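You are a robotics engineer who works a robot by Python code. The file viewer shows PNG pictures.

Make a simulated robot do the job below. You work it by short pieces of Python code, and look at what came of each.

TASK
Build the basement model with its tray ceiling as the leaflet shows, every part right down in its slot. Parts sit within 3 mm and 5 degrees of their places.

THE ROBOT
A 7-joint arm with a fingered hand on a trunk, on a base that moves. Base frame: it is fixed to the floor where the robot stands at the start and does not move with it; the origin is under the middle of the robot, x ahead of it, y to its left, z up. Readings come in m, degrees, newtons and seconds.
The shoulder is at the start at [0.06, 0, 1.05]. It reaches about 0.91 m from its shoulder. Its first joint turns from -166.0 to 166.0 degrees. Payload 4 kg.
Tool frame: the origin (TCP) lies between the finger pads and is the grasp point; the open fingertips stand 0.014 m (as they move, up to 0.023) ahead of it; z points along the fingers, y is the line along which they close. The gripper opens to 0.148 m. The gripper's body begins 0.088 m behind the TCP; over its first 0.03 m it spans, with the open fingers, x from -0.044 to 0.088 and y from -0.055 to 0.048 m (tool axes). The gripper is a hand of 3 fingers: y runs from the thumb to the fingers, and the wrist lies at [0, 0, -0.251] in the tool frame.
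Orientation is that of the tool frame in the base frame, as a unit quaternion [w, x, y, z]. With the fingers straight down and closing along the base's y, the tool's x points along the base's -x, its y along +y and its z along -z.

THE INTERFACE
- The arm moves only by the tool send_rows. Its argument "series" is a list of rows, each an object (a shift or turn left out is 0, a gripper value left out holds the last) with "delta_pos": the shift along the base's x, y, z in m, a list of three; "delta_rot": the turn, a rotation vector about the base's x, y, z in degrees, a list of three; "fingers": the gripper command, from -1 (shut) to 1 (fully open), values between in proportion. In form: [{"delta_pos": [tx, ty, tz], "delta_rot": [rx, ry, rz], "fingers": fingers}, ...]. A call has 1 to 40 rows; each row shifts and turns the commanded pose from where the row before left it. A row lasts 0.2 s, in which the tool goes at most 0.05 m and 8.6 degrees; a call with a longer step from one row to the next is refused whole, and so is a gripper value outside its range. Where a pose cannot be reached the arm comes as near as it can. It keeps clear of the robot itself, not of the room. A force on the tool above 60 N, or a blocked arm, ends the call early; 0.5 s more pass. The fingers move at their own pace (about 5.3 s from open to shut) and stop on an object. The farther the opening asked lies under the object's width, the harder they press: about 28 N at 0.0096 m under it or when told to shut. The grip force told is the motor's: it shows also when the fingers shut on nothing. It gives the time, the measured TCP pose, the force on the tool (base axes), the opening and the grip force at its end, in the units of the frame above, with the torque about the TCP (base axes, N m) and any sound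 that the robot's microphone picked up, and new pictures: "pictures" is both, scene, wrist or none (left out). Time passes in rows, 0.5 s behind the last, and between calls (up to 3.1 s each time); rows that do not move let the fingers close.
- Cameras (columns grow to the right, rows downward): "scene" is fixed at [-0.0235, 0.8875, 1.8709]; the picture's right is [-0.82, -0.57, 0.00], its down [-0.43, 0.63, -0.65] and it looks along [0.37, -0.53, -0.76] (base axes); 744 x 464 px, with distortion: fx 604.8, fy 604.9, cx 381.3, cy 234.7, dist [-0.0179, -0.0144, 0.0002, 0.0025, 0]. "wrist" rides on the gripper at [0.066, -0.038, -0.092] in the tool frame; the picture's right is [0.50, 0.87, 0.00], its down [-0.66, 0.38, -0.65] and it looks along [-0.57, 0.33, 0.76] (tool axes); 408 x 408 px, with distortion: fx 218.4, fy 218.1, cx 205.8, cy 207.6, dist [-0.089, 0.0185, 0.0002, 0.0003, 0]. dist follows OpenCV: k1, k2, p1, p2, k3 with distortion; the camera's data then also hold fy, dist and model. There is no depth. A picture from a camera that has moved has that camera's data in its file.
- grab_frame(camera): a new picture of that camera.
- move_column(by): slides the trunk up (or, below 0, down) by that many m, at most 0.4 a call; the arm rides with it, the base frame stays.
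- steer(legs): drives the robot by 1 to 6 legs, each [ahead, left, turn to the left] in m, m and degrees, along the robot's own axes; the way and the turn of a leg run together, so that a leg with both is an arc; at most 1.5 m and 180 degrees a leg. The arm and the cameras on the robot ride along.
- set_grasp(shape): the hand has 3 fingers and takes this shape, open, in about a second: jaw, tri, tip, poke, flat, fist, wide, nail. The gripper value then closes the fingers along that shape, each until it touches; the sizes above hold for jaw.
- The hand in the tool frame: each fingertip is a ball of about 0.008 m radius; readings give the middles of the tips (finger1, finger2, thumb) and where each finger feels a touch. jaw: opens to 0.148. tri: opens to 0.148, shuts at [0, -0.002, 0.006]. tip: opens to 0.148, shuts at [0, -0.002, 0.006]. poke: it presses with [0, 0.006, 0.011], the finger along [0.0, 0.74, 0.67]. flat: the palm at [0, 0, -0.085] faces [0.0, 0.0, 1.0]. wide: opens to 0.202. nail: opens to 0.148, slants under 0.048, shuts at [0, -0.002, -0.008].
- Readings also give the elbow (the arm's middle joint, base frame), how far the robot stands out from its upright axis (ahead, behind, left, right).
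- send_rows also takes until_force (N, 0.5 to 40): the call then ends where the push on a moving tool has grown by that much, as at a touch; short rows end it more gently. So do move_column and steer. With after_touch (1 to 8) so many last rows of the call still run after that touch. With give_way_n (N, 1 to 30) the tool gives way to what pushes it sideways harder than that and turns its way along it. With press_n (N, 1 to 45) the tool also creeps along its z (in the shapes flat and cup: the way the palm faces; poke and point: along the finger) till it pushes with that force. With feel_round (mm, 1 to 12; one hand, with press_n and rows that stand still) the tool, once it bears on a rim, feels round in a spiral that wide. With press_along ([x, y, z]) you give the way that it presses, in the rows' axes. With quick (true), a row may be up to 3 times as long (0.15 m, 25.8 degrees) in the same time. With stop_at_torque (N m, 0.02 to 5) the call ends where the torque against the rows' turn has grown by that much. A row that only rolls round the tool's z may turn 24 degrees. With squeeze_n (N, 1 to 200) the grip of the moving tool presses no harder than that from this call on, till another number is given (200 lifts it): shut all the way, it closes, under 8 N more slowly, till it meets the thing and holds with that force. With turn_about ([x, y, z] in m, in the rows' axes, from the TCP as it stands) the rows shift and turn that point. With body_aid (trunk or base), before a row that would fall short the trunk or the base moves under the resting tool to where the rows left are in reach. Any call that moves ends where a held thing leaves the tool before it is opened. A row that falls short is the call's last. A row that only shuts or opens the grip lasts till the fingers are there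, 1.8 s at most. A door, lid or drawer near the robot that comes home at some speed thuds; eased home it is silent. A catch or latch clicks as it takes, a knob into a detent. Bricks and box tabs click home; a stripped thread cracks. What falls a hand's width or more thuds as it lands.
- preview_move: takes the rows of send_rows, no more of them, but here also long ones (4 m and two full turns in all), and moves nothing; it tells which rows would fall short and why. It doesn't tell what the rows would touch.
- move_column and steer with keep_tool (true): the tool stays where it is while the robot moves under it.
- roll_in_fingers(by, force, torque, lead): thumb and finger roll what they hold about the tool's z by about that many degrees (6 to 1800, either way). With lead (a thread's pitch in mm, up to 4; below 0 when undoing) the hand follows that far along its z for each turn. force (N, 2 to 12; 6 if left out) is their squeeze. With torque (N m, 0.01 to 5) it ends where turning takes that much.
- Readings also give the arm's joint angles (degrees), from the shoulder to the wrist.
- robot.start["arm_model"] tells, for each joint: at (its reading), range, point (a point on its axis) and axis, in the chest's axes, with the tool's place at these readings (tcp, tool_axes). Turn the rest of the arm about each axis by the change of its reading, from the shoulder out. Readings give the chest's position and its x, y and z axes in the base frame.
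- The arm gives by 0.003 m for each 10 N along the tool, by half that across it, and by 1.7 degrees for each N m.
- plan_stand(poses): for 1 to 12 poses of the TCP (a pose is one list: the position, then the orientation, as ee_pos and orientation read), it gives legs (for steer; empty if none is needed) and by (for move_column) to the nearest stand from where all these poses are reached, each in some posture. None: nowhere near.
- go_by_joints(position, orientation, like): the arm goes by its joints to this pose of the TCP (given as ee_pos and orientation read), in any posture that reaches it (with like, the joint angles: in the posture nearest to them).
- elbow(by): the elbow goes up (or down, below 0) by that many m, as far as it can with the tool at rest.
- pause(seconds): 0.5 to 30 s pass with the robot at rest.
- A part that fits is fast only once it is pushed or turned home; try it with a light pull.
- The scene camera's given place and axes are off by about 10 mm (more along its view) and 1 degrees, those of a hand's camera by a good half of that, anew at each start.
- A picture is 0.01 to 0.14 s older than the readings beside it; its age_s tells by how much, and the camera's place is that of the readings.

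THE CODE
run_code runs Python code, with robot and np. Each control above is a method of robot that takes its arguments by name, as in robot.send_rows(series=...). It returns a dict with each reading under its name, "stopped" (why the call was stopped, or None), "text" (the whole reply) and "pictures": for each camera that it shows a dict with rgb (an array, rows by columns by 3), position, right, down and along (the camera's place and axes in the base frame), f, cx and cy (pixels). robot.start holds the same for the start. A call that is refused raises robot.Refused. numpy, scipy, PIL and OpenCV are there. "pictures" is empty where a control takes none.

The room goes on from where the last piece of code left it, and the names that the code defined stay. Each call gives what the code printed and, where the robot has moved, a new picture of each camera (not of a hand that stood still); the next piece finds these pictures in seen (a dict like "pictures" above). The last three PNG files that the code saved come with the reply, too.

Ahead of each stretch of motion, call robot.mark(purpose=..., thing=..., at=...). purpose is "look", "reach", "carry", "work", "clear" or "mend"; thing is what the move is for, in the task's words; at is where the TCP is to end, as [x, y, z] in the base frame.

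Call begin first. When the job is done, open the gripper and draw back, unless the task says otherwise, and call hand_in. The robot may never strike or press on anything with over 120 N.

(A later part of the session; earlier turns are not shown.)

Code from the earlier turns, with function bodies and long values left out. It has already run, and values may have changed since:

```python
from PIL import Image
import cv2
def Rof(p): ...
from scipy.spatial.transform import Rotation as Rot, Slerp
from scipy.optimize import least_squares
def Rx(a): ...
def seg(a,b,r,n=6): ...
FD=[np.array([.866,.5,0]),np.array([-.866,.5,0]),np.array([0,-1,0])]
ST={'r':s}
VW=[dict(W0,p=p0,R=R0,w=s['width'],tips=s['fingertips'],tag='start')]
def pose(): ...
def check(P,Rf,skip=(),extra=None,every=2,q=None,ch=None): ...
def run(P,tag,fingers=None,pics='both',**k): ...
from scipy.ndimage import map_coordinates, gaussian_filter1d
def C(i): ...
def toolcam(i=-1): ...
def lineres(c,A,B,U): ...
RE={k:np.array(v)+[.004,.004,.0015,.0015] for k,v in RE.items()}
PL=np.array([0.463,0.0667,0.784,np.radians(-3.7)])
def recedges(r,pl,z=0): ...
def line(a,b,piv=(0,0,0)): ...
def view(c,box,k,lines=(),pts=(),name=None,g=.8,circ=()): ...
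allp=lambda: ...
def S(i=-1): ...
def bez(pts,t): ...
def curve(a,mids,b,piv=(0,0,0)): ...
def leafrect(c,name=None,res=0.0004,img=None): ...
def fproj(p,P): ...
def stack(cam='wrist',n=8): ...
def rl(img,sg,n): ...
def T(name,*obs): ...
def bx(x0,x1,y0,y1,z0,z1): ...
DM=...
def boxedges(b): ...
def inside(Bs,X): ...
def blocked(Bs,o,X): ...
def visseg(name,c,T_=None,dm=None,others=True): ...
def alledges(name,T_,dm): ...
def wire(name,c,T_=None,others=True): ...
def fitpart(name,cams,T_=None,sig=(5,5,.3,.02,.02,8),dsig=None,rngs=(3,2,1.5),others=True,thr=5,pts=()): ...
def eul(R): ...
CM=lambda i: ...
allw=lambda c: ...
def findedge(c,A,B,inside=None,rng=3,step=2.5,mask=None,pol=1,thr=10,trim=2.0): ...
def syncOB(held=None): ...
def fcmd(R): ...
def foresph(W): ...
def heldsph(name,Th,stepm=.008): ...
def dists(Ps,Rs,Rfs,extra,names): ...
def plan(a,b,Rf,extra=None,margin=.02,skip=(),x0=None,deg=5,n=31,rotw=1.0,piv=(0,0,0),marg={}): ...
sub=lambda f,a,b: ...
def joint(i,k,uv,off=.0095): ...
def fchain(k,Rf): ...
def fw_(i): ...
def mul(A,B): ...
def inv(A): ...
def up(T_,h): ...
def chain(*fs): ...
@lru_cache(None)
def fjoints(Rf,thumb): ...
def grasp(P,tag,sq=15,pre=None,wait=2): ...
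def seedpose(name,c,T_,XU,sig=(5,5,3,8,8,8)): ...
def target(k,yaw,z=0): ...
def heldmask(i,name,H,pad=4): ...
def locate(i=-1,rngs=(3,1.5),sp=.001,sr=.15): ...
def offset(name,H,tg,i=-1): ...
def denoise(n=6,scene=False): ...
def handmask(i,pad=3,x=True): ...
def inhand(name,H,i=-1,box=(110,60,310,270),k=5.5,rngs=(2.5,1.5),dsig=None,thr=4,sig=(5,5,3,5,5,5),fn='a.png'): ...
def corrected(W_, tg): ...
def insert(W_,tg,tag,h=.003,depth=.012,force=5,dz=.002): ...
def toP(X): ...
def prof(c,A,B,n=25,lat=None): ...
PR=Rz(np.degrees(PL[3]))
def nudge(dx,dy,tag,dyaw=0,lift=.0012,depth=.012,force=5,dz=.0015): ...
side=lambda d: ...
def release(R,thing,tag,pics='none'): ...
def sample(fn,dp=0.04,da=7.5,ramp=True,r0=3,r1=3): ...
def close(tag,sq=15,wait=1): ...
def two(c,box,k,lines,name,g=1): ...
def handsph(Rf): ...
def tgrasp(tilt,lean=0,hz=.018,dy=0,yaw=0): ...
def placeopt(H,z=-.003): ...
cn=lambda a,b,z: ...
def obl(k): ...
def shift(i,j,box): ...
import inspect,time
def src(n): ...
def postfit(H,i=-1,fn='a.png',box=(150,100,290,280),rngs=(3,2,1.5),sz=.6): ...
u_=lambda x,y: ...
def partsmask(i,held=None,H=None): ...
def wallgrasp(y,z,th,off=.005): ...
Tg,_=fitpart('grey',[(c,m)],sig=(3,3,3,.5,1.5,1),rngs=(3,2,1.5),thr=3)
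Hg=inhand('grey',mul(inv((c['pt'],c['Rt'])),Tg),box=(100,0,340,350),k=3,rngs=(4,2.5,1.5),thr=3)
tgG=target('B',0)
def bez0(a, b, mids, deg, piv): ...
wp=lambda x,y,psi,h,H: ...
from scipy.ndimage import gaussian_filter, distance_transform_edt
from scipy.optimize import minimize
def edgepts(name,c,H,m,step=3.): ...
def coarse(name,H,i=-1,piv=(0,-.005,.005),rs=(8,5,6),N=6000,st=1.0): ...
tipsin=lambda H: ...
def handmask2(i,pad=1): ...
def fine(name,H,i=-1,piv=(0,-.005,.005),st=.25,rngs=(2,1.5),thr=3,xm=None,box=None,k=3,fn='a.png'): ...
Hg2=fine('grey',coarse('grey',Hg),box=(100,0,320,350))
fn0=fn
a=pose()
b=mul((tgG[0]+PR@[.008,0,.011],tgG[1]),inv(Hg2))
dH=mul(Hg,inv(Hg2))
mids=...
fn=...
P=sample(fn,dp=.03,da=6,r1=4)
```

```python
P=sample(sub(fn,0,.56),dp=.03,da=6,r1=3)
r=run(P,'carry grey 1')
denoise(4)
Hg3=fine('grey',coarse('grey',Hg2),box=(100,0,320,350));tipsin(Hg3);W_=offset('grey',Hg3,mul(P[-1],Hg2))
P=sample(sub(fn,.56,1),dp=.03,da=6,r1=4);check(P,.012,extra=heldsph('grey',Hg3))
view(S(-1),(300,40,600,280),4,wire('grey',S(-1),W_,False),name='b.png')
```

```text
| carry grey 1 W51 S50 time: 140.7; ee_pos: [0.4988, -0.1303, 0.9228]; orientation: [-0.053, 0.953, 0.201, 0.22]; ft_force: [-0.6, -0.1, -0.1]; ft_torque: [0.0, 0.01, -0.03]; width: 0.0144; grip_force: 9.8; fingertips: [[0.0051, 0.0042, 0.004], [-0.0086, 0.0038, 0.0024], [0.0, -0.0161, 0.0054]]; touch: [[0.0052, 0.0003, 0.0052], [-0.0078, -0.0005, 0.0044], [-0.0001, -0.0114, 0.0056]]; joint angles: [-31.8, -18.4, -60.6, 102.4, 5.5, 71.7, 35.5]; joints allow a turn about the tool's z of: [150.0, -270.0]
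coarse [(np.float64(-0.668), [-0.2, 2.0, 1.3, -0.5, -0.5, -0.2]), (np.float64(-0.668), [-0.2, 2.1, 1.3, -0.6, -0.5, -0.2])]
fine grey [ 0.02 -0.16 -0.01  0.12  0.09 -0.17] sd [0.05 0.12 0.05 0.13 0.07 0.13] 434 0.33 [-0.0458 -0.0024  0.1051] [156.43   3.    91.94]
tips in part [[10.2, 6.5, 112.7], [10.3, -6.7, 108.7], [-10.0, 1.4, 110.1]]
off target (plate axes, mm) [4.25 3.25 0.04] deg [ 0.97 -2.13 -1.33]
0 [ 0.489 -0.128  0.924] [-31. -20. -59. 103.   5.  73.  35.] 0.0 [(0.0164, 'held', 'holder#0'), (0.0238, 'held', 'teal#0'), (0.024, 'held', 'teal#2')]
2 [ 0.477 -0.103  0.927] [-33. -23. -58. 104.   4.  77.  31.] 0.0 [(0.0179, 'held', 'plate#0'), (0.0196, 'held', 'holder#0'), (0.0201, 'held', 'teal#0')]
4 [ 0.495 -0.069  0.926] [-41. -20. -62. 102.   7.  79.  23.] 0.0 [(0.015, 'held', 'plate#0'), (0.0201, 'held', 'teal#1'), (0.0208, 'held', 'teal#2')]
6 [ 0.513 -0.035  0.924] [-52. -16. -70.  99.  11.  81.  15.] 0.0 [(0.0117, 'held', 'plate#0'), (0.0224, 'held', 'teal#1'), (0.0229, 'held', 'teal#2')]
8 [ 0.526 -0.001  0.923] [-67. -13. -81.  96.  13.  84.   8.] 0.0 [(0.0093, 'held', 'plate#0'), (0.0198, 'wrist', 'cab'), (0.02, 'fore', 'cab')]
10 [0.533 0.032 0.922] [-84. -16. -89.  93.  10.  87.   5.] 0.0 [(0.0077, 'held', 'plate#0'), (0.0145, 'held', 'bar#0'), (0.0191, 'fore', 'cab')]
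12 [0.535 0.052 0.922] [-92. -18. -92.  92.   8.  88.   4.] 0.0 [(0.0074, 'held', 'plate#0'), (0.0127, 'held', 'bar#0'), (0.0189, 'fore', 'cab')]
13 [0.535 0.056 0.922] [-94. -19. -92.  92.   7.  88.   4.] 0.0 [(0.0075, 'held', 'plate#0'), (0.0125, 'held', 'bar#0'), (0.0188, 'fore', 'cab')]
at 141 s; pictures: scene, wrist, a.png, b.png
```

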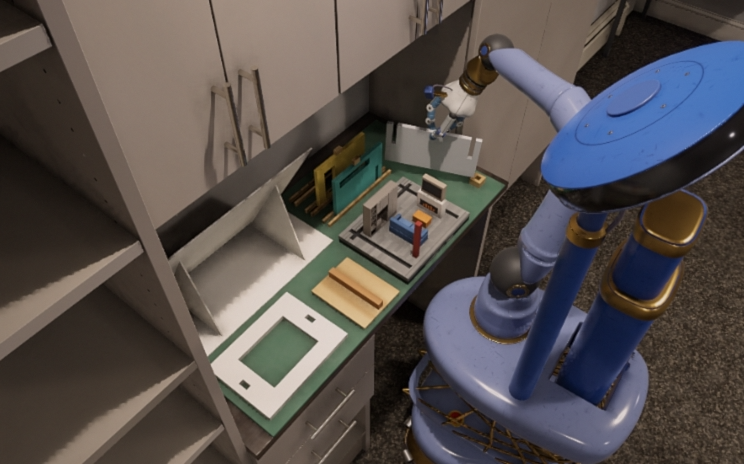

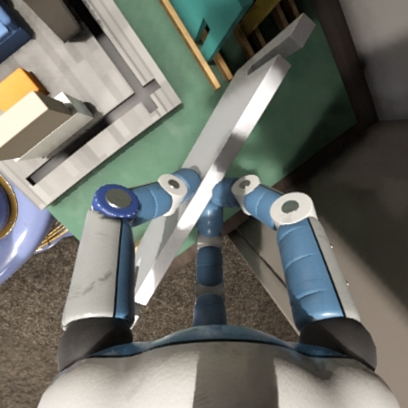

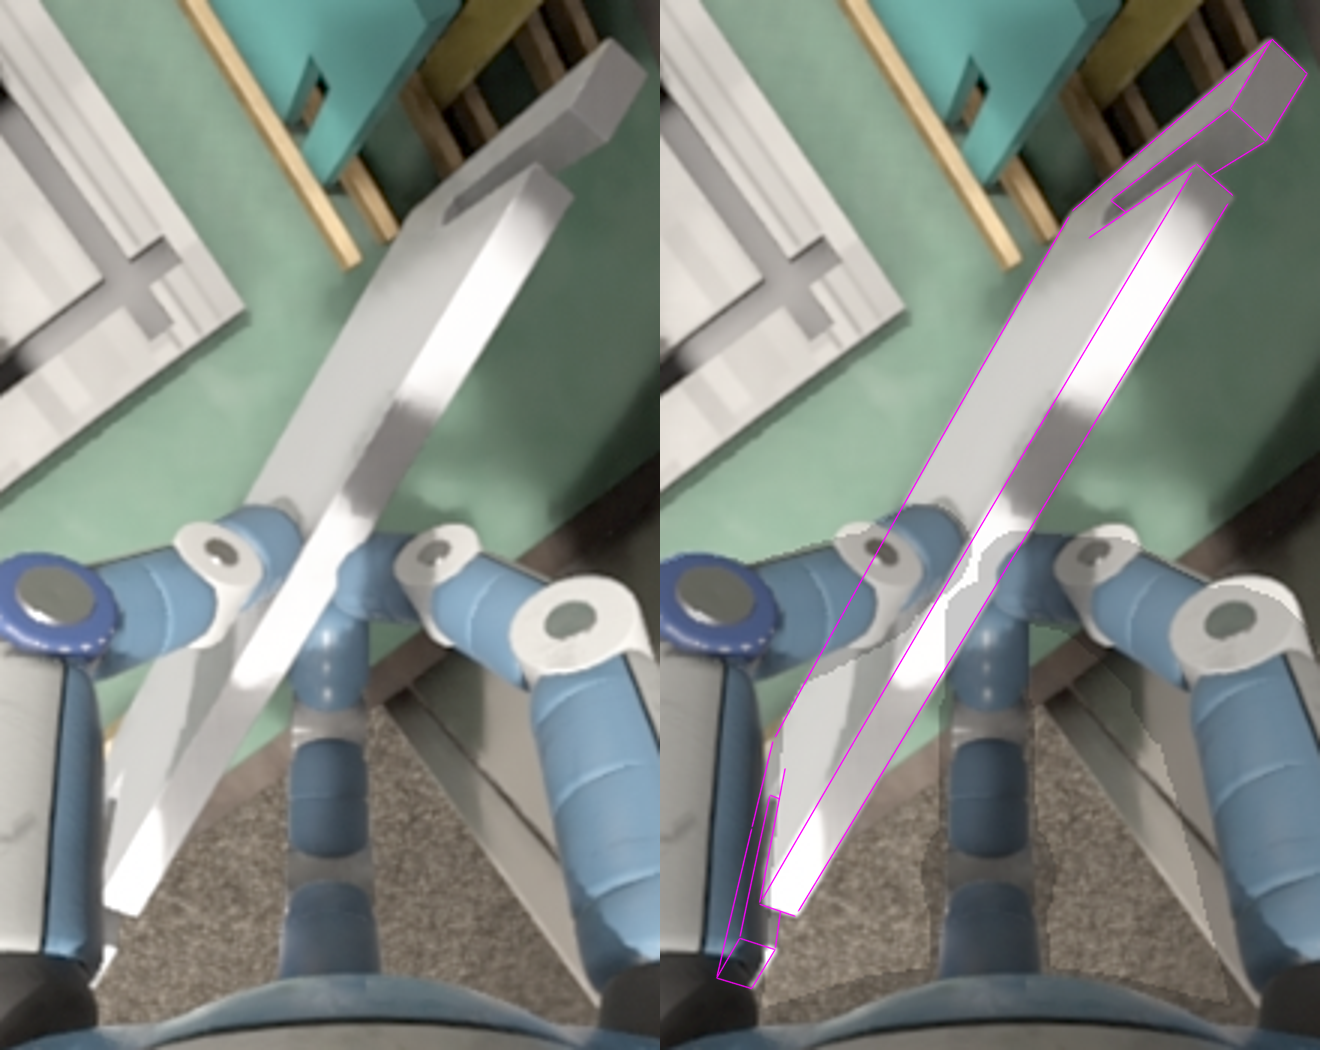

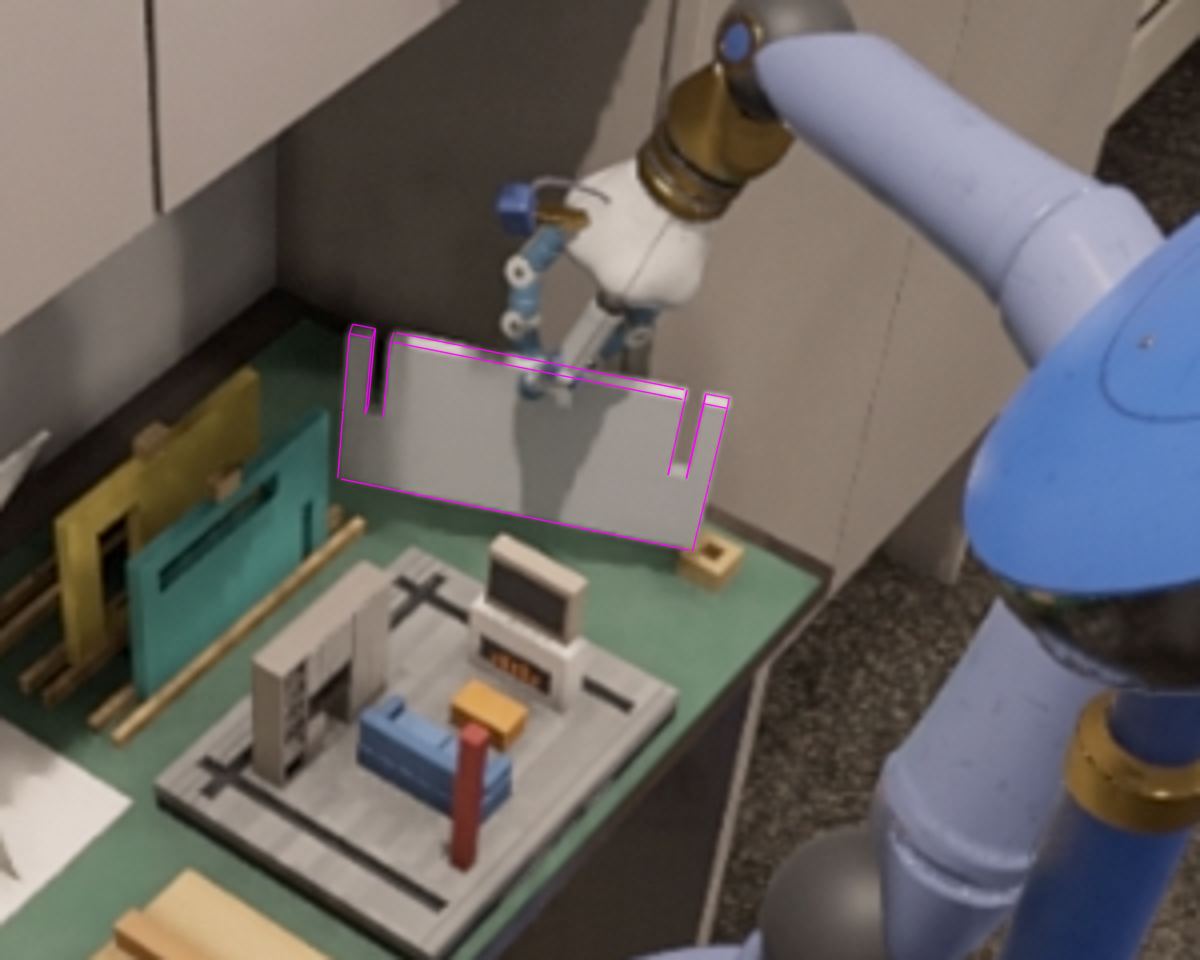

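```python
def blendH(fn,H0,H1,t0=0):
    dH=mul(H0,inv(H1));rv=Rot.from_matrix(dH[1]).as_rotvec()
    def g(t): s=min(1,t/.6);return mul(fn(t),(dH[0]*s,Rot.from_rotvec(rv*s).as_matrix()))
    return g
P=sample(blendH(sub(fn,.56,1),Hg2,Hg3),dp=.028,da=6,r1=4);check(P,.012,extra=heldsph('grey',Hg3))
r=run(P,'carry grey 2')
denoise(5,True)
Hg4=fine('grey',coarse('grey',Hg3),box=(100,0,320,350));tipsin(Hg4)
partsmask(-1,'grey',Hg4);locate();W_=offset('grey',Hg4,tgG)
view(C(-1),(0,0,408,408),2.8,[e[:2] for e in allp()]+wire('bar',C(-1),None,False)+wire('fire',C(-1),None,False)+wire('plate',C(-1),None,False),name='b.png',g=.65)
two(S(-1),(330,120,430,260),6,wire('grey',S(-1),W_,False)+[e[:2] for e in recedges(RE['B'],PL)],'c.png',g=.8)
```

```text
0 [ 0.489 -0.128  0.924] [-31. -20. -60. 103.   5.  73.  35.] 0.0 [(0.0168, 'held', 'holder#0'), (0.024, 'held', 'teal#0'), (0.0241, 'held', 'teal#2')]
2 [ 0.477 -0.105  0.927] [-33. -22. -58. 103.   3.  77.  30.] 0.0 [(0.0169, 'held', 'plate#0'), (0.021, 'held', 'holder#0'), (0.0217, 'held', 'teal#0')]
4 [ 0.494 -0.071  0.926] [-41. -19. -62. 101.   6.  80.  23.] 0.0 [(0.0152, 'held', 'plate#0'), (0.0231, 'held', 'teal#1'), (0.0235, 'held', 'teal#2')]
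6 [ 0.513 -0.036  0.924] [-51. -14. -69.  98.  10.  82.  14.] 0.0 [(0.0132, 'held', 'plate#0'), (0.0248, 'held', 'teal#1'), (0.0251, 'held', 'teal#2')]
8 [ 0.527 -0.001  0.923] [-66. -10. -81.  96.  14.  85.   5.] 0.0 [(0.0116, 'held', 'plate#0'), (0.0161, 'wrist', 'cab'), (0.0163, 'fore', 'cab')]
10 [0.534 0.032 0.922] [-85. -14. -91.  93.  10.  87.   4.] 0.0 [(0.0109, 'held', 'plate#0'), (0.0153, 'held', 'bar#0'), (0.0157, 'fore', 'cab')]
12 [0.535 0.053 0.922] [-94. -16. -93.  91.   7.  89.   3.] 0.0 [(0.0109, 'held', 'plate#0'), (0.0141, 'held', 'bar#0'), (0.0155, 'fore', 'cab')]
13 [0.535 0.057 0.922] [-95. -17. -93.  91.   7.  89.   2.] 0.0 [(0.0109, 'held', 'plate#0'), (0.014, 'held', 'bar#0'), (0.0154, 'fore', 'cab')]
| carry grey 2 W52 S51 time: 144.0; ee_pos: [0.5346, 0.0571, 0.9215]; orientation: [-0.157, 0.697, 0.688, 0.127]; ft_force: [0.7, -1.1, -1.2]; ft_torque: [0.01, -0.02, -0.02]; width: 0.0145; grip_force: 9.7; fingertips: [[0.0051, 0.0042, 0.004], [-0.0085, 0.0043, 0.0031], [0.0, -0.0161, 0.0054]]; touch: [[0.0048, 0.0, 0.0053], [-0.0084, -0.0007, 0.0039], [0.0011, -0.0108, 0.0053]]; joint angles: [-96.9, -15.8, -95.9, 90.6, 7.5, 89.8, 1.5]; joints allow a turn about the tool's z of: [180.0, -230.0]
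coarse [(np.float64(-0.609), [0.7, -0.5, 0.6, 0.6, -0.2, 0.3]), (np.float64(-0.609), [0.7, -0.3, 0.6, 0.4, -0.2, 0.1])]
fine grey [-0.98  0.41 -0.74 -0.45  0.17  0.  ] sd [0.06 0.16 0.06 0.15 0.06 0.15] 397 0.5 [-0.0458 -0.0019  0.1052] [156.31   3.29  91.82]
tips in part [[10.3, 6.3, 112.8], [10.8, -6.5, 108.2], [-9.9, 1.1, 110.3]]
locate 52 74 0.03 [-0.16  0.32 -0.14] [ 0.01  0.02 -0.08]
off target (plate axes, mm) [ 6.57 -0.52 10.46] deg [-0.56  0.31  0.15]
at 144 s; pictures: scene, wrist, a.png, b.png, c.png
```

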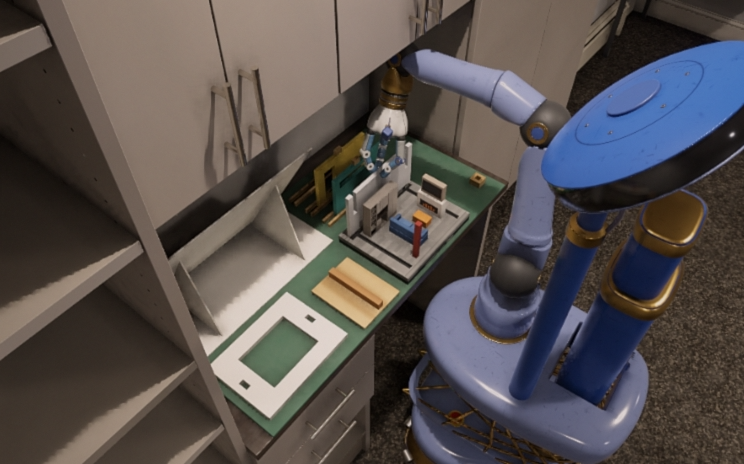

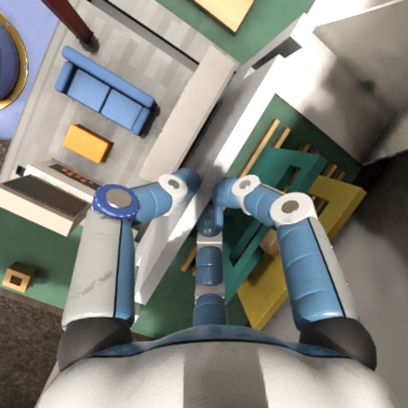

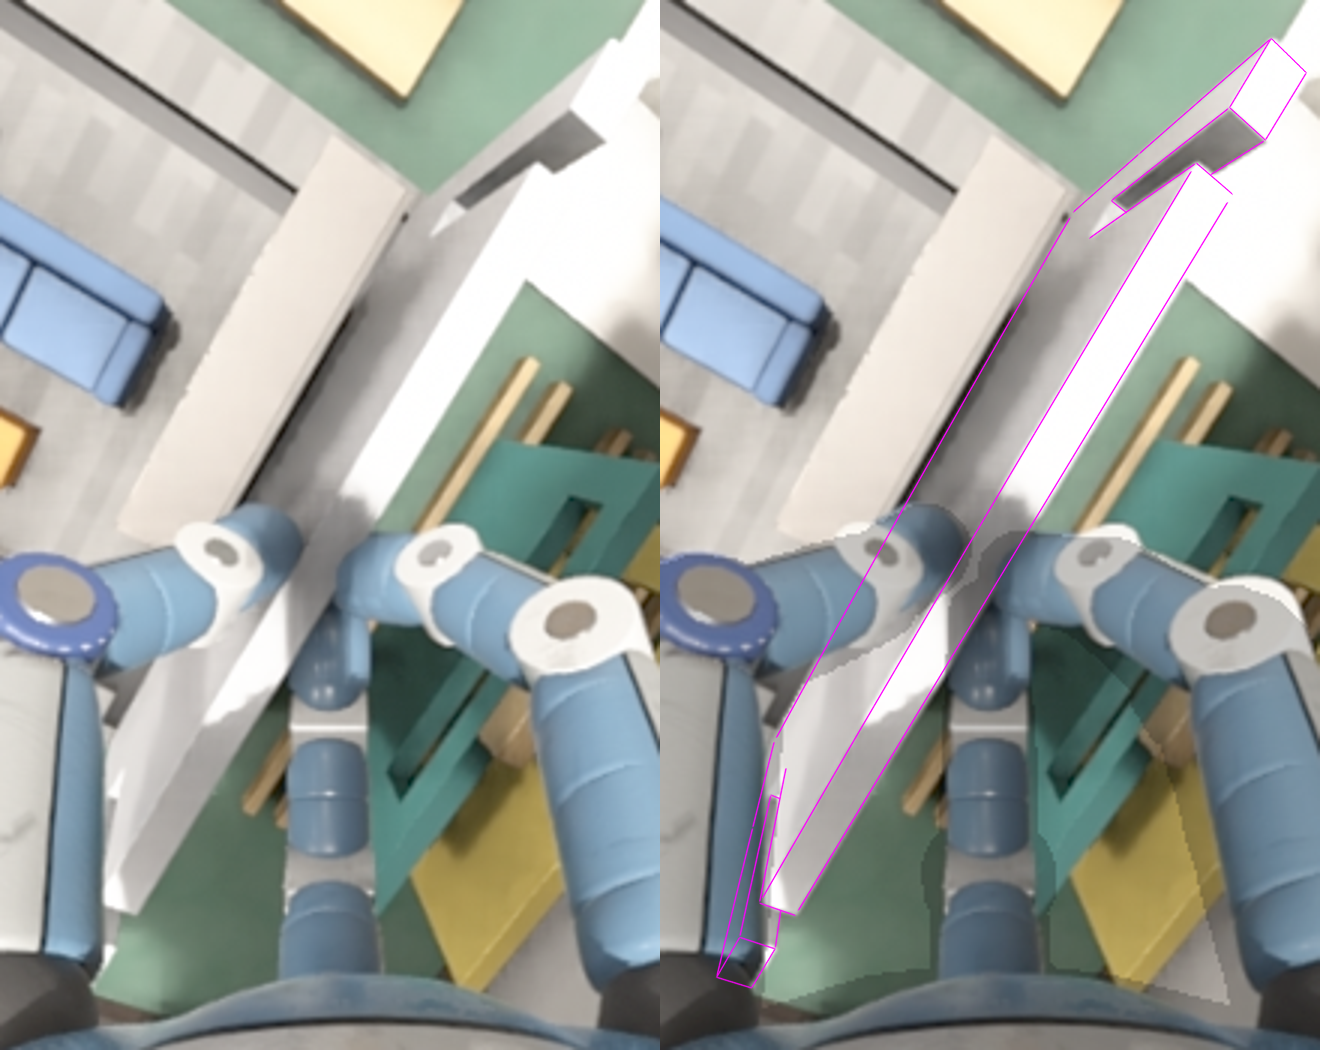

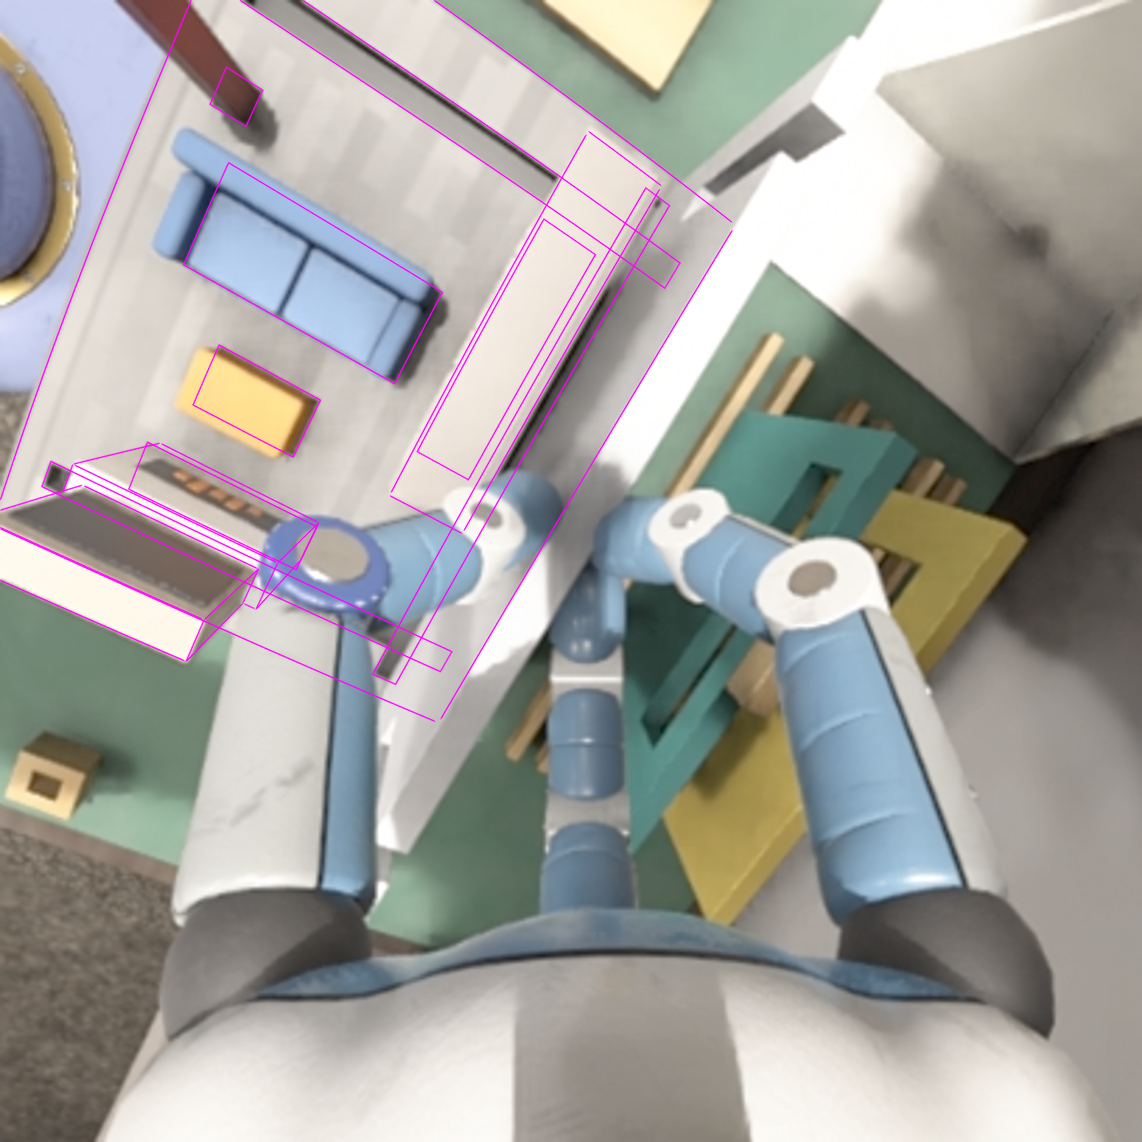

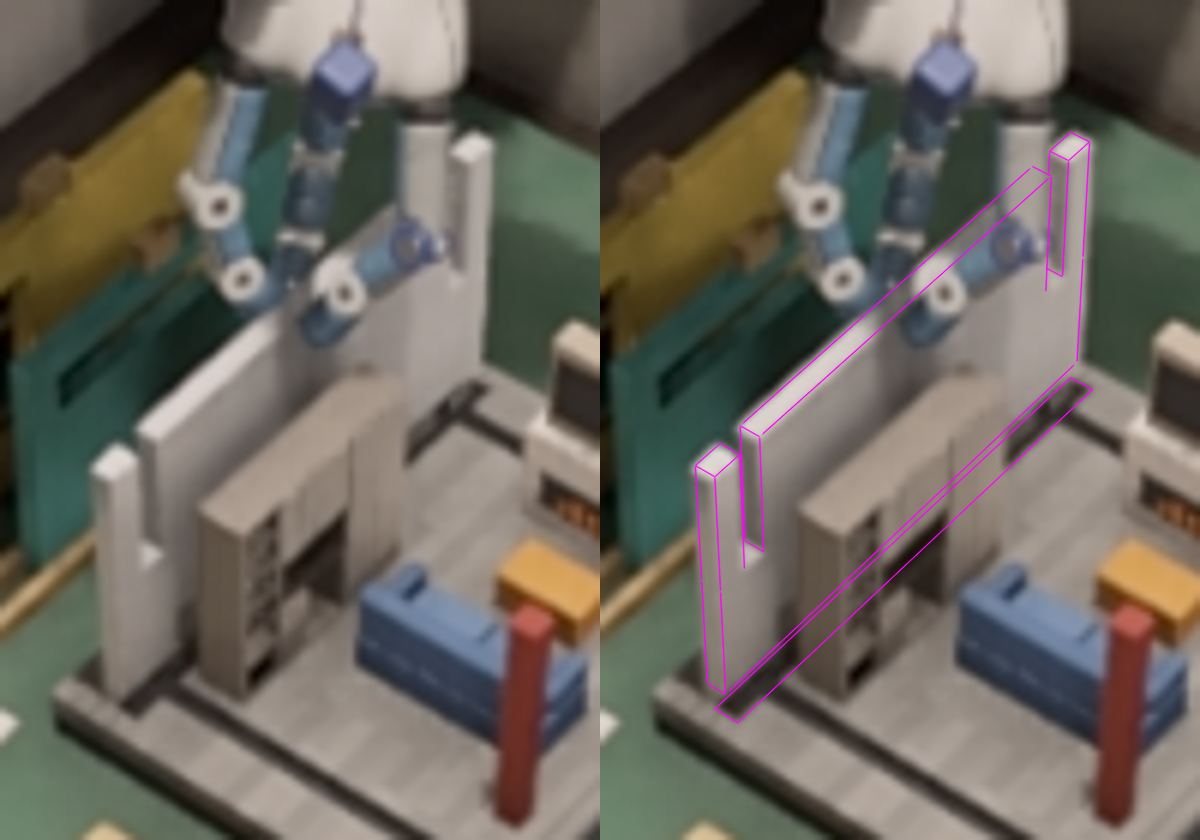

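```python
def edgeres(name,c,H,m,dm=None,rng=2,thr=3):
    dm=DM[name] if dm is None else dm;A,B=alledges(name,H,dm);A0,B0=alledges(name,(np.zeros(3),np.eye(3)),dm)
    for n,a,e in visseg(name,c,H,dm,False):
        u=findedge(c,A[n]+a*(B[n]-A[n]),A[n]+e*(B[n]-A[n]),None,rng,2.,m,0,thr)
        if len(u):
            r=lineres(c,A[[n]*len(u)],B[[n]*len(u)],u);print((A0[n]*1e3).round(0),(B0[n]*1e3).round(0),len(u),[round(float(np.median(x)),2) for x in np.array_split(r,min(len(r),max(1,len(r)//8)))])
edgeres('grey',toolcam(51),Hg3,handmask2(51))
Ht,dm=fitpart('grey',[(toolcam(51),handmask2(51))],Hg3,sig=(3,3,3,2,2,2),dsig=[.5,.01,2,1,.5,2],rngs=(2,1.5,1.5),others=False,thr=3)
edgeres('grey',toolcam(51),Ht,handmask2(51),dm);tipsin(Ht);offset('grey',Ht,tgG);offset('grey',Hg3,tgG)
c=toolcam(51);L=list(zip(*alledges('grey',Ht,dm)))
d0=DM['grey'];DM['grey']=dm;L=wire('grey',c,Ht,False);DM['grey']=d0
Image.fromarray(np.vstack([np.hstack([view(toolcam(i),(220,5,325,95),6,l,g=.8) for l in((),L)]) for i in(51,52)])).save('a.png')
Image.fromarray(np.hstack([view(toolcam(i),(120,205,175,345),7,l,g=1) for i in(51,52) for l in((),L)])).save('b.png')
```

```text
[  -4. -114.    0.] [ -4. 114.   0.] 57 [-0.2, -0.12, -0.08, -0.06, -0.03, -0.0, 0.12]
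[ -4. 114.   0.] [ -4. 114.  58.] 13 [0.15]
[ -4. -89. 119.] [  4. -89. 119.] 3 [0.04]
[ -4.  89. 119.] [  4.  89. 119.] 6 [-0.25]
[ -4. -89. 119.] [ -4.  89. 119.] 123 [-1.12, -0.95, -0.75, -0.42, -0.62, -0.76, -0.77, -0.41, -0.27, -0.54, -0.93, -0.95, -0.9, -0.81, -0.63]
[  4. -89. 119.] [  4.  89. 119.] 110 [0.58, 0.29, 0.27, -0.4, 0.29, -0.02, 1.07, 0.33, 0.41, 0.52, 0.52, 0.39, 0.21]
[ -4. -89.  58.] [ -4. -89. 119.] 4 [0.17]
[-4. 89. 58.] [ -4.  89. 119.] 20 [-0.16, -0.5]
[   4. -114.  119.] [   4. -100.  119.] 2 [0.63]
[   4. -100.   58.] [   4. -100.  119.] 4 [-0.67]
[ -4. 100.  58.] [  4. 100.  58.] 1 [0.4]
[ -4. 100. 119.] [  4. 100. 119.] 6 [0.59]
[ -4. 114. 119.] [  4. 114. 119.] 7 [-0.03]
[ -4. 100. 119.] [ -4. 114. 119.] 12 [-0.07]
[  4. 100. 119.] [  4. 114. 119.] 11 [0.46]
[ -4. 100.  58.] [ -4. 100. 119.] 23 [0.02, -0.29]
[ -4. 114.  58.] [ -4. 114. 119.] 27 [-0.14, -0.24, -0.47]
[  4. 100.  58.] [  4. 100. 119.] 8 [0.33]
grey d [-0.43  0.15 -0.11 -0.2  -0.55  0.14] sd [0.4  0.25 1.22 0.06 0.24 0.1 ] n [(355, np.float64(0.13))] dims [  9.6 227.9 118.8  94.1  11.1  58.4]
[  -5. -114.    0.] [ -5. 114.   0.] 56 [-0.03, -0.05, -0.0, -0.02, -0.0, -0.05, 0.07]
[ -5. 114.   0.] [ -5. 114.  58.] 13 [-0.03]
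[ -5. -89. 119.] [  5. -89. 119.] 3 [0.11]
[ -5.  89. 119.] [  5.  89. 119.] 7 [-0.02]
[ -5. -89. 119.] [ -5.  89. 119.] 124 [-0.38, -0.26, -0.04, 0.29, 0.08, -0.04, -0.07, 0.26, 0.38, 0.02, -0.24, -0.26, -0.21, -0.14, 0.04]
[  5. -89. 119.] [  5.  89. 119.] 110 [0.3, 0.01, -0.01, -0.67, -0.02, -0.41, 0.65, 0.14, 0.04, 0.13, 0.13, 0.01, -0.16]
[ -5. -89.  58.] [ -5. -89. 119.] 1 [-0.7]
[-5. 89. 58.] [ -5.  89. 119.] 20 [0.04, 0.06]
[  -5. -100.  119.] [   5. -100.  119.] 1 [-0.39]
[   5. -114.  119.] [   5. -100.  119.] 2 [0.38]
[   5. -100.   58.] [   5. -100.  119.] 4 [-0.4]
[ -5. 100.  58.] [  5. 100.  58.] 2 [0.16]
[ -5. 100. 119.] [  5. 100. 119.] 7 [0.04]
[ -5. 114. 119.] [  5. 114. 119.] 7 [-0.09]
[ -5. 100. 119.] [ -5. 114. 119.] 12 [0.59]
[  5. 100. 119.] [  5. 114. 119.] 12 [0.04]
[ -5. 100.  58.] [ -5. 100. 119.] 23 [-0.01, 0.03]
[ -5. 114.  58.] [ -5. 114. 119.] 27 [0.0, 0.07, 0.04]
[  5. 100.  58.] [  5. 100. 119.] 8 [-0.36]
tips in part [[10.3, 5.9, 112.8], [10.9, -6.8, 108.1], [-9.9, 0.7, 110.2]]
off target (plate axes, mm) [ 6.2  -1.   10.54] deg [-0.99  0.47 -0.03]
off target (plate axes, mm) [ 6.03 -0.57 10.61] deg [-0.44  0.62  0.15]
at 144 s; pictures: a.png, b.png
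```

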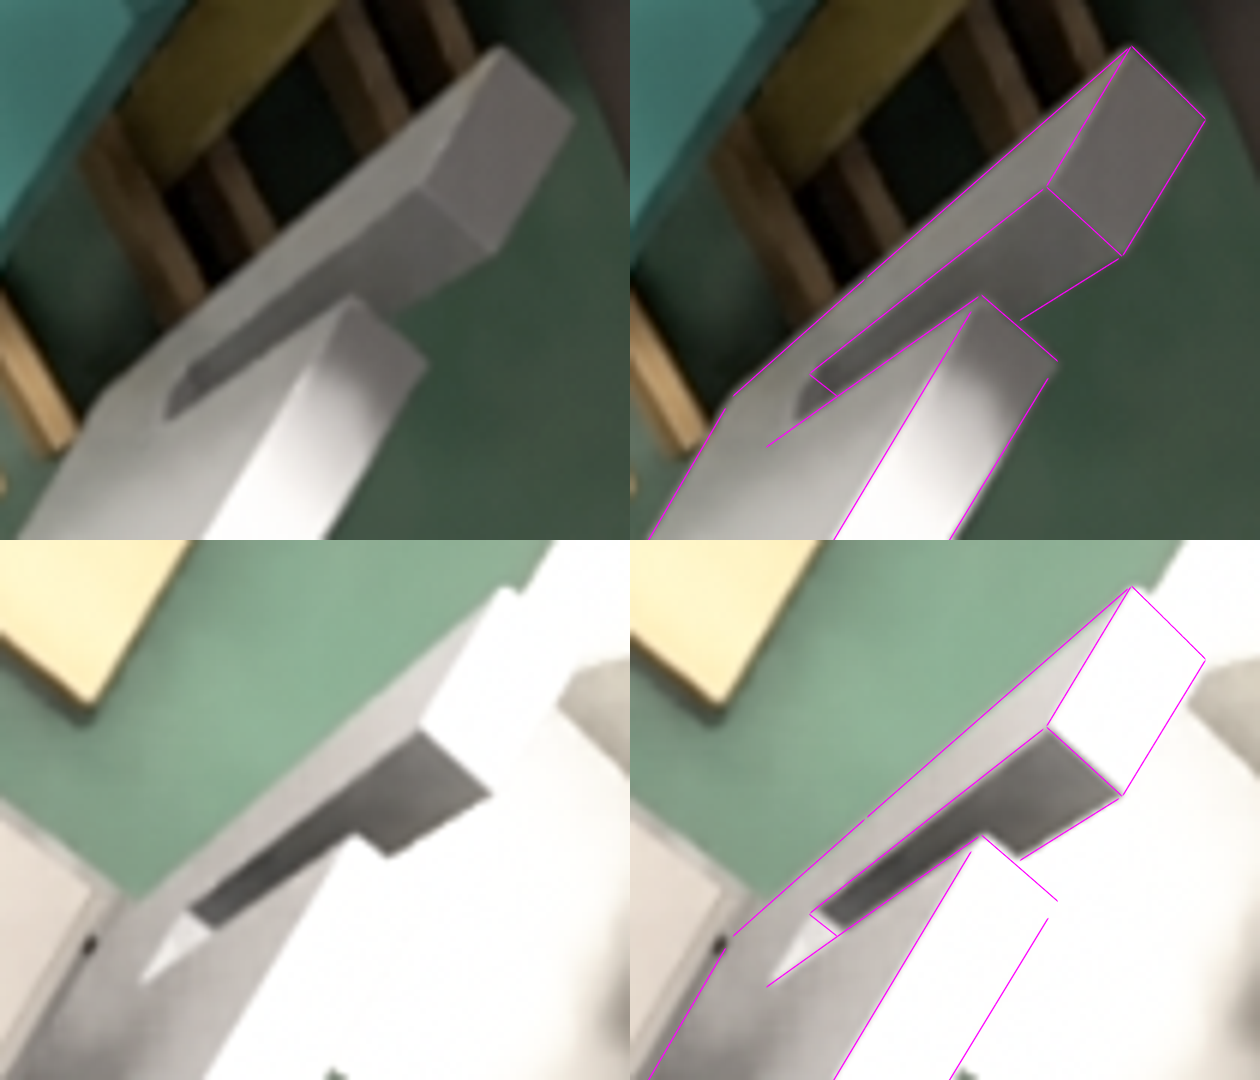

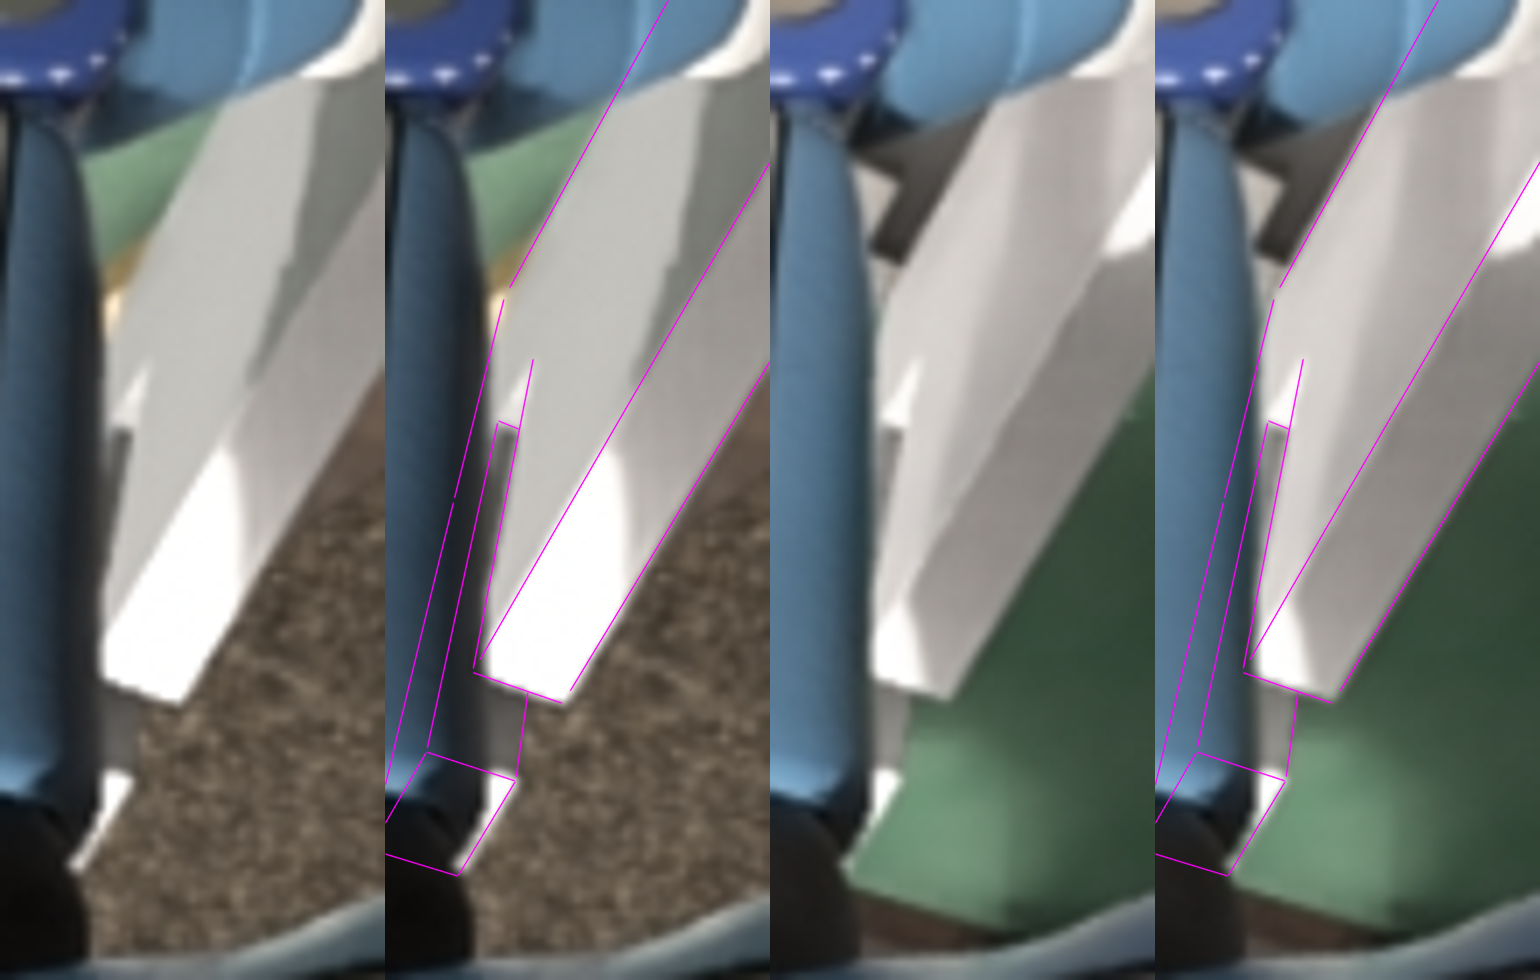

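```python
DM['grey']=np.array([.0094,.2282,.1188,.0942,.0112,.0584])
Hg4=fine('grey',Ht,st=.4,rngs=(1.5,1.5));W_=offset('grey',Hg4,tgG)
tgp=lambda h,pitch:(tgG[0]+[0,0,h],tgG[1]@Rx(pitch))
a=corrected(W_,tgp(.0058,1.4))
P=sample(line(pose(),a),dp=.003,da=1.2,ramp=False);check(P,.014,extra=heldsph('grey',Hg4))
r=run(P,'over slot',until_force=5)
denoise(5)
Hg5=fine('grey',Hg4,st=.3,rngs=(2,1.5));tipsin(Hg5)
partsmask(-1,'grey',Hg5);locate();W_=offset('grey',Hg5,tgG)
def ends(W_,L): print('ends (plate mm)',[(toP(W_[0]+W_[1]@[0,s*L/2,0])*1e3).round(2).tolist() for s in(-1,1)])
ends(W_,.2282);c=C(-1);L=wire('grey',c,W_,False)+[e[:2] for e in allp()]
two(c,(115,205,175,265),10,L,'a.png',g=1);two(c,(165,50,260,180),7,L,'b.png',g=1)
```

```text
fine grey [-0.19  0.63 -0.24 -0.43  0.06 -0.14] sd [0.06 0.14 0.06 0.15 0.06 0.15] 407 0.32 [-0.0455 -0.0017  0.1053] [156.53   3.39  91.84]
off target (plate axes, mm) [ 6.74 -0.2  10.45] deg [-0.34  0.23  0.09]
0 [0.533 0.056 0.92 ] [-95. -15. -95.  91.   8.  89.   1.] 0.0 [(0.0093, 'held', 'plate#0'), (0.011, 'held', 'bar#0'), (0.0164, 'fore', 'cab')]
2 [0.529 0.055 0.918] [-93. -15. -94.  93.   9.  89.  -0.] 0.0 [(0.0053, 'held', 'plate#0'), (0.0077, 'held', 'bar#0'), (0.0142, 'tip', 'bar#0')]
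3 [0.527 0.054 0.917] [-91. -15. -93.  93.  10.  89.  -1.] 0.0 [(0.0032, 'held', 'plate#0'), (0.006, 'held', 'bar#0'), (0.0128, 'tip', 'bar#0')]
| over slot W53 S52 time: 145.1; ee_pos: [0.527, 0.0548, 0.9167]; orientation: [-0.164, 0.694, 0.687, 0.137]; ft_force: [0.2, 1.2, -1.0]; ft_torque: [0.02, -0.01, 0.0]; width: 0.0145; grip_force: 10.4; fingertips: [[0.0051, 0.0042, 0.004], [-0.0085, 0.0043, 0.0031], [0.0, -0.0161, 0.0054]]; touch: [[0.0056, -0.0003, 0.0053], [-0.0083, -0.0007, 0.0039], [0.0002, -0.0114, 0.0056]]; joint angles: [-91.6, -15.0, -92.9, 93.0, 9.6, 89.0, -0.9]; joints allow a turn about the tool's z of: [180.0, -230.0]
fine grey [ 0.05 -0.29  0.06  0.13 -0.    0.1 ] sd [0.07 0.14 0.07 0.14 0.05 0.13] 355 0.25 [-0.0459 -0.0018  0.1052] [156.24   3.35  91.89]
tips in part [[10.2, 6.2, 112.9], [10.8, -6.6, 108.2], [-9.9, 1.0, 110.3]]
locate 53 80 0.04 [ 0.36 -0.28 -0.39] [-0.01 -0.05  0.05]
off target (plate axes, mm) [ 0.27 -0.7   6.2 ] deg [0.76 0.02 0.14]
ends (plate mm) [[68.55, -114.74, 4.7], [67.99, 113.44, 7.71]]
at 145 s; pictures: scene, wrist, a.png, b.png
```

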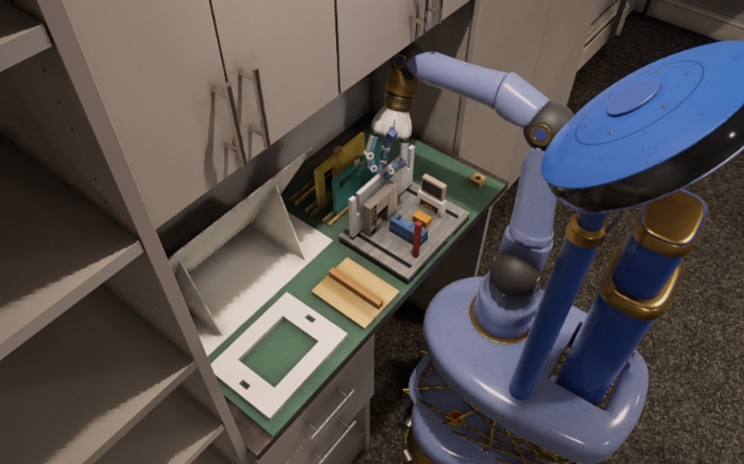

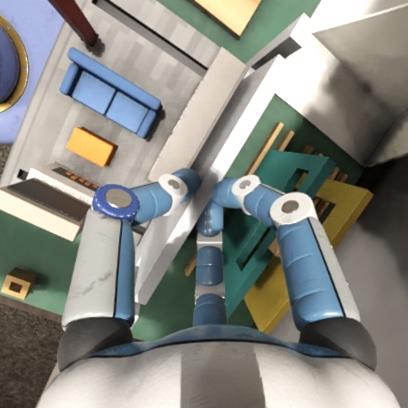

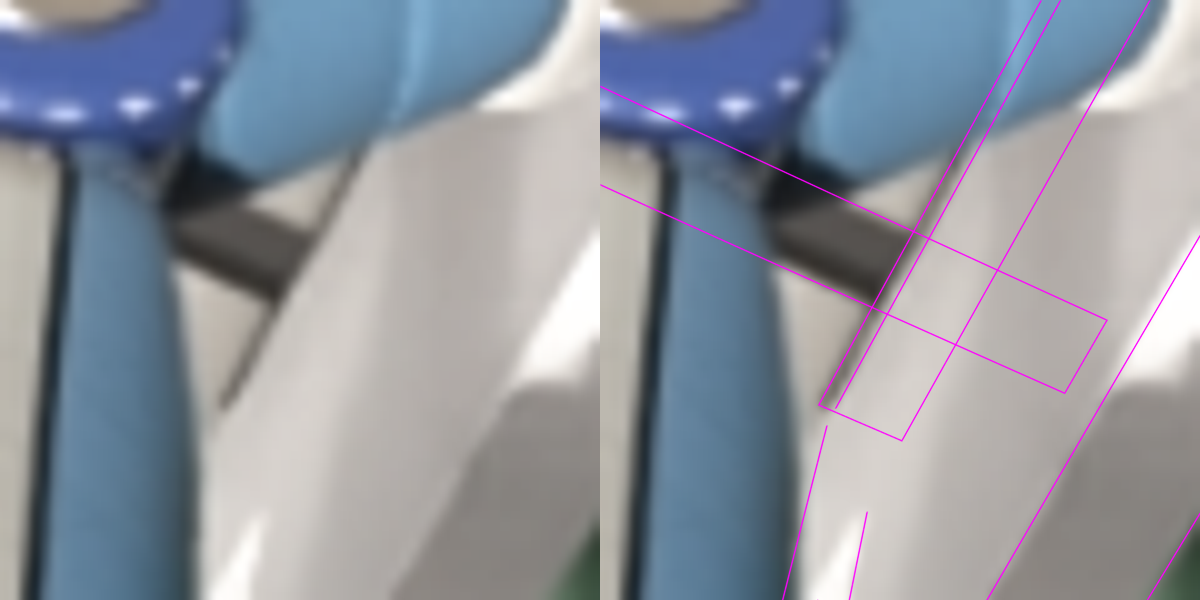

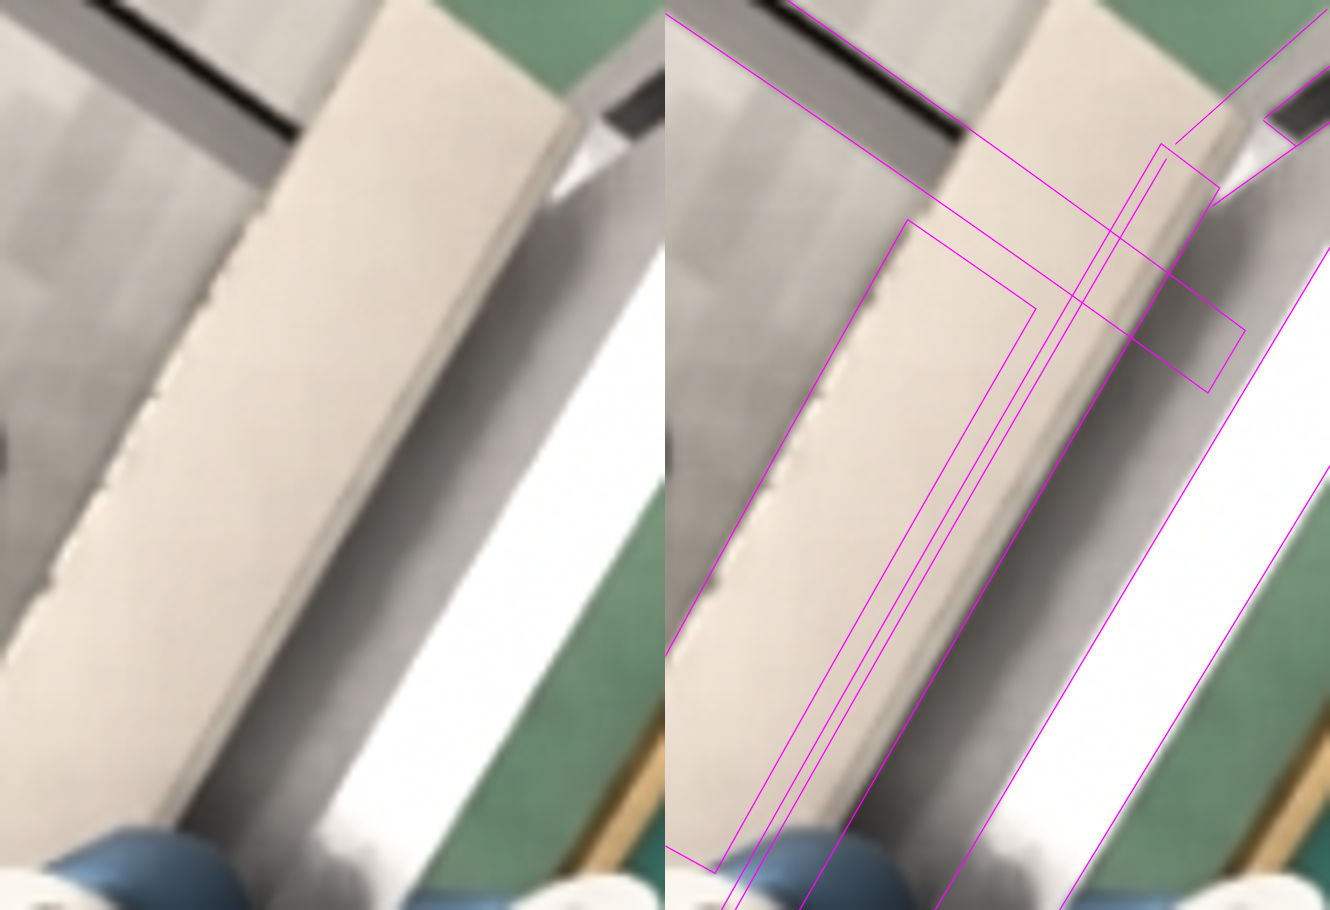

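```python
r=insert(W_,(tgG[0],tgG[1]@Rx(.8)),'insert grey',h=.0045,depth=.006,force=4,dz=.0015)
denoise(5,True)
Hg6=fine('grey',Hg5,st=.5,rngs=(3,2,1.5));tipsin(Hg6)
partsmask(-1,'grey',Hg6);locate();W_=offset('grey',Hg6,tgG)
ends(W_,.2282);c=C(-1);L=wire('grey',c,W_,False)+[e[:2] for e in allp()]
two(c,(115,205,175,265),10,L,'a.png',g=1)
two(S(-1),(330,120,430,260),6,wire('grey',S(-1),W_,False)+[e[:2] for e in recedges(RE['B'],PL)],'c.png',g=.8)
```

```text
| insert grey W54 S53 time: 147.3; ee_pos: [0.5253, 0.0549, 0.908]; orientation: [-0.167, 0.694, 0.686, 0.142]; ft_force: [-0.1, -0.5, -0.3]; ft_torque: [0.01, -0.04, 0.01]; width: 0.0146; grip_force: 9.9; fingertips: [[0.0051, 0.0042, 0.004], [-0.0101, 0.0039, 0.0028], [0.0, -0.0161, 0.0054]]; touch: [[0.0052, 0.0, 0.0051], [-0.0072, -0.0011, 0.0038], [0.0, -0.0106, 0.0047]]; joint angles: [-90.5, -15.5, -92.4, 95.0, 9.8, 87.2, -1.8]; joints allow a turn about the tool's z of: [180.0, -230.0]; stopped in row 8: the force on the tool changed by as much as was asked; the commanded pose now lies on the row's line, as far along as the tool got
sunk below rim (mm) 2.5
fine grey [-0.14  0.59  0.02  0.11 -0.01 -0.07] sd [0.08 0.15 0.07 0.15 0.05 0.15] 354 0.37 [-0.0448 -0.0016  0.1056] [156.83   3.47  91.94]
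tips in part [[10.3, 6.2, 112.7], [10.5, -8.3, 107.8], [-9.9, 0.9, 110.2]]
locate 54 78 0.04 [ 0.24 -0.56 -0.81] [-0.02 -0.07  0.07]
off target (plate axes, mm) [-0.2   1.3  -3.45] deg [ 2.04 -0.18  0.07]
ends (plate mm) [[67.94, -112.67, -7.51], [67.66, 115.38, 0.6]]
at 147 s; pictures: scene, wrist, a.png, c.png
```

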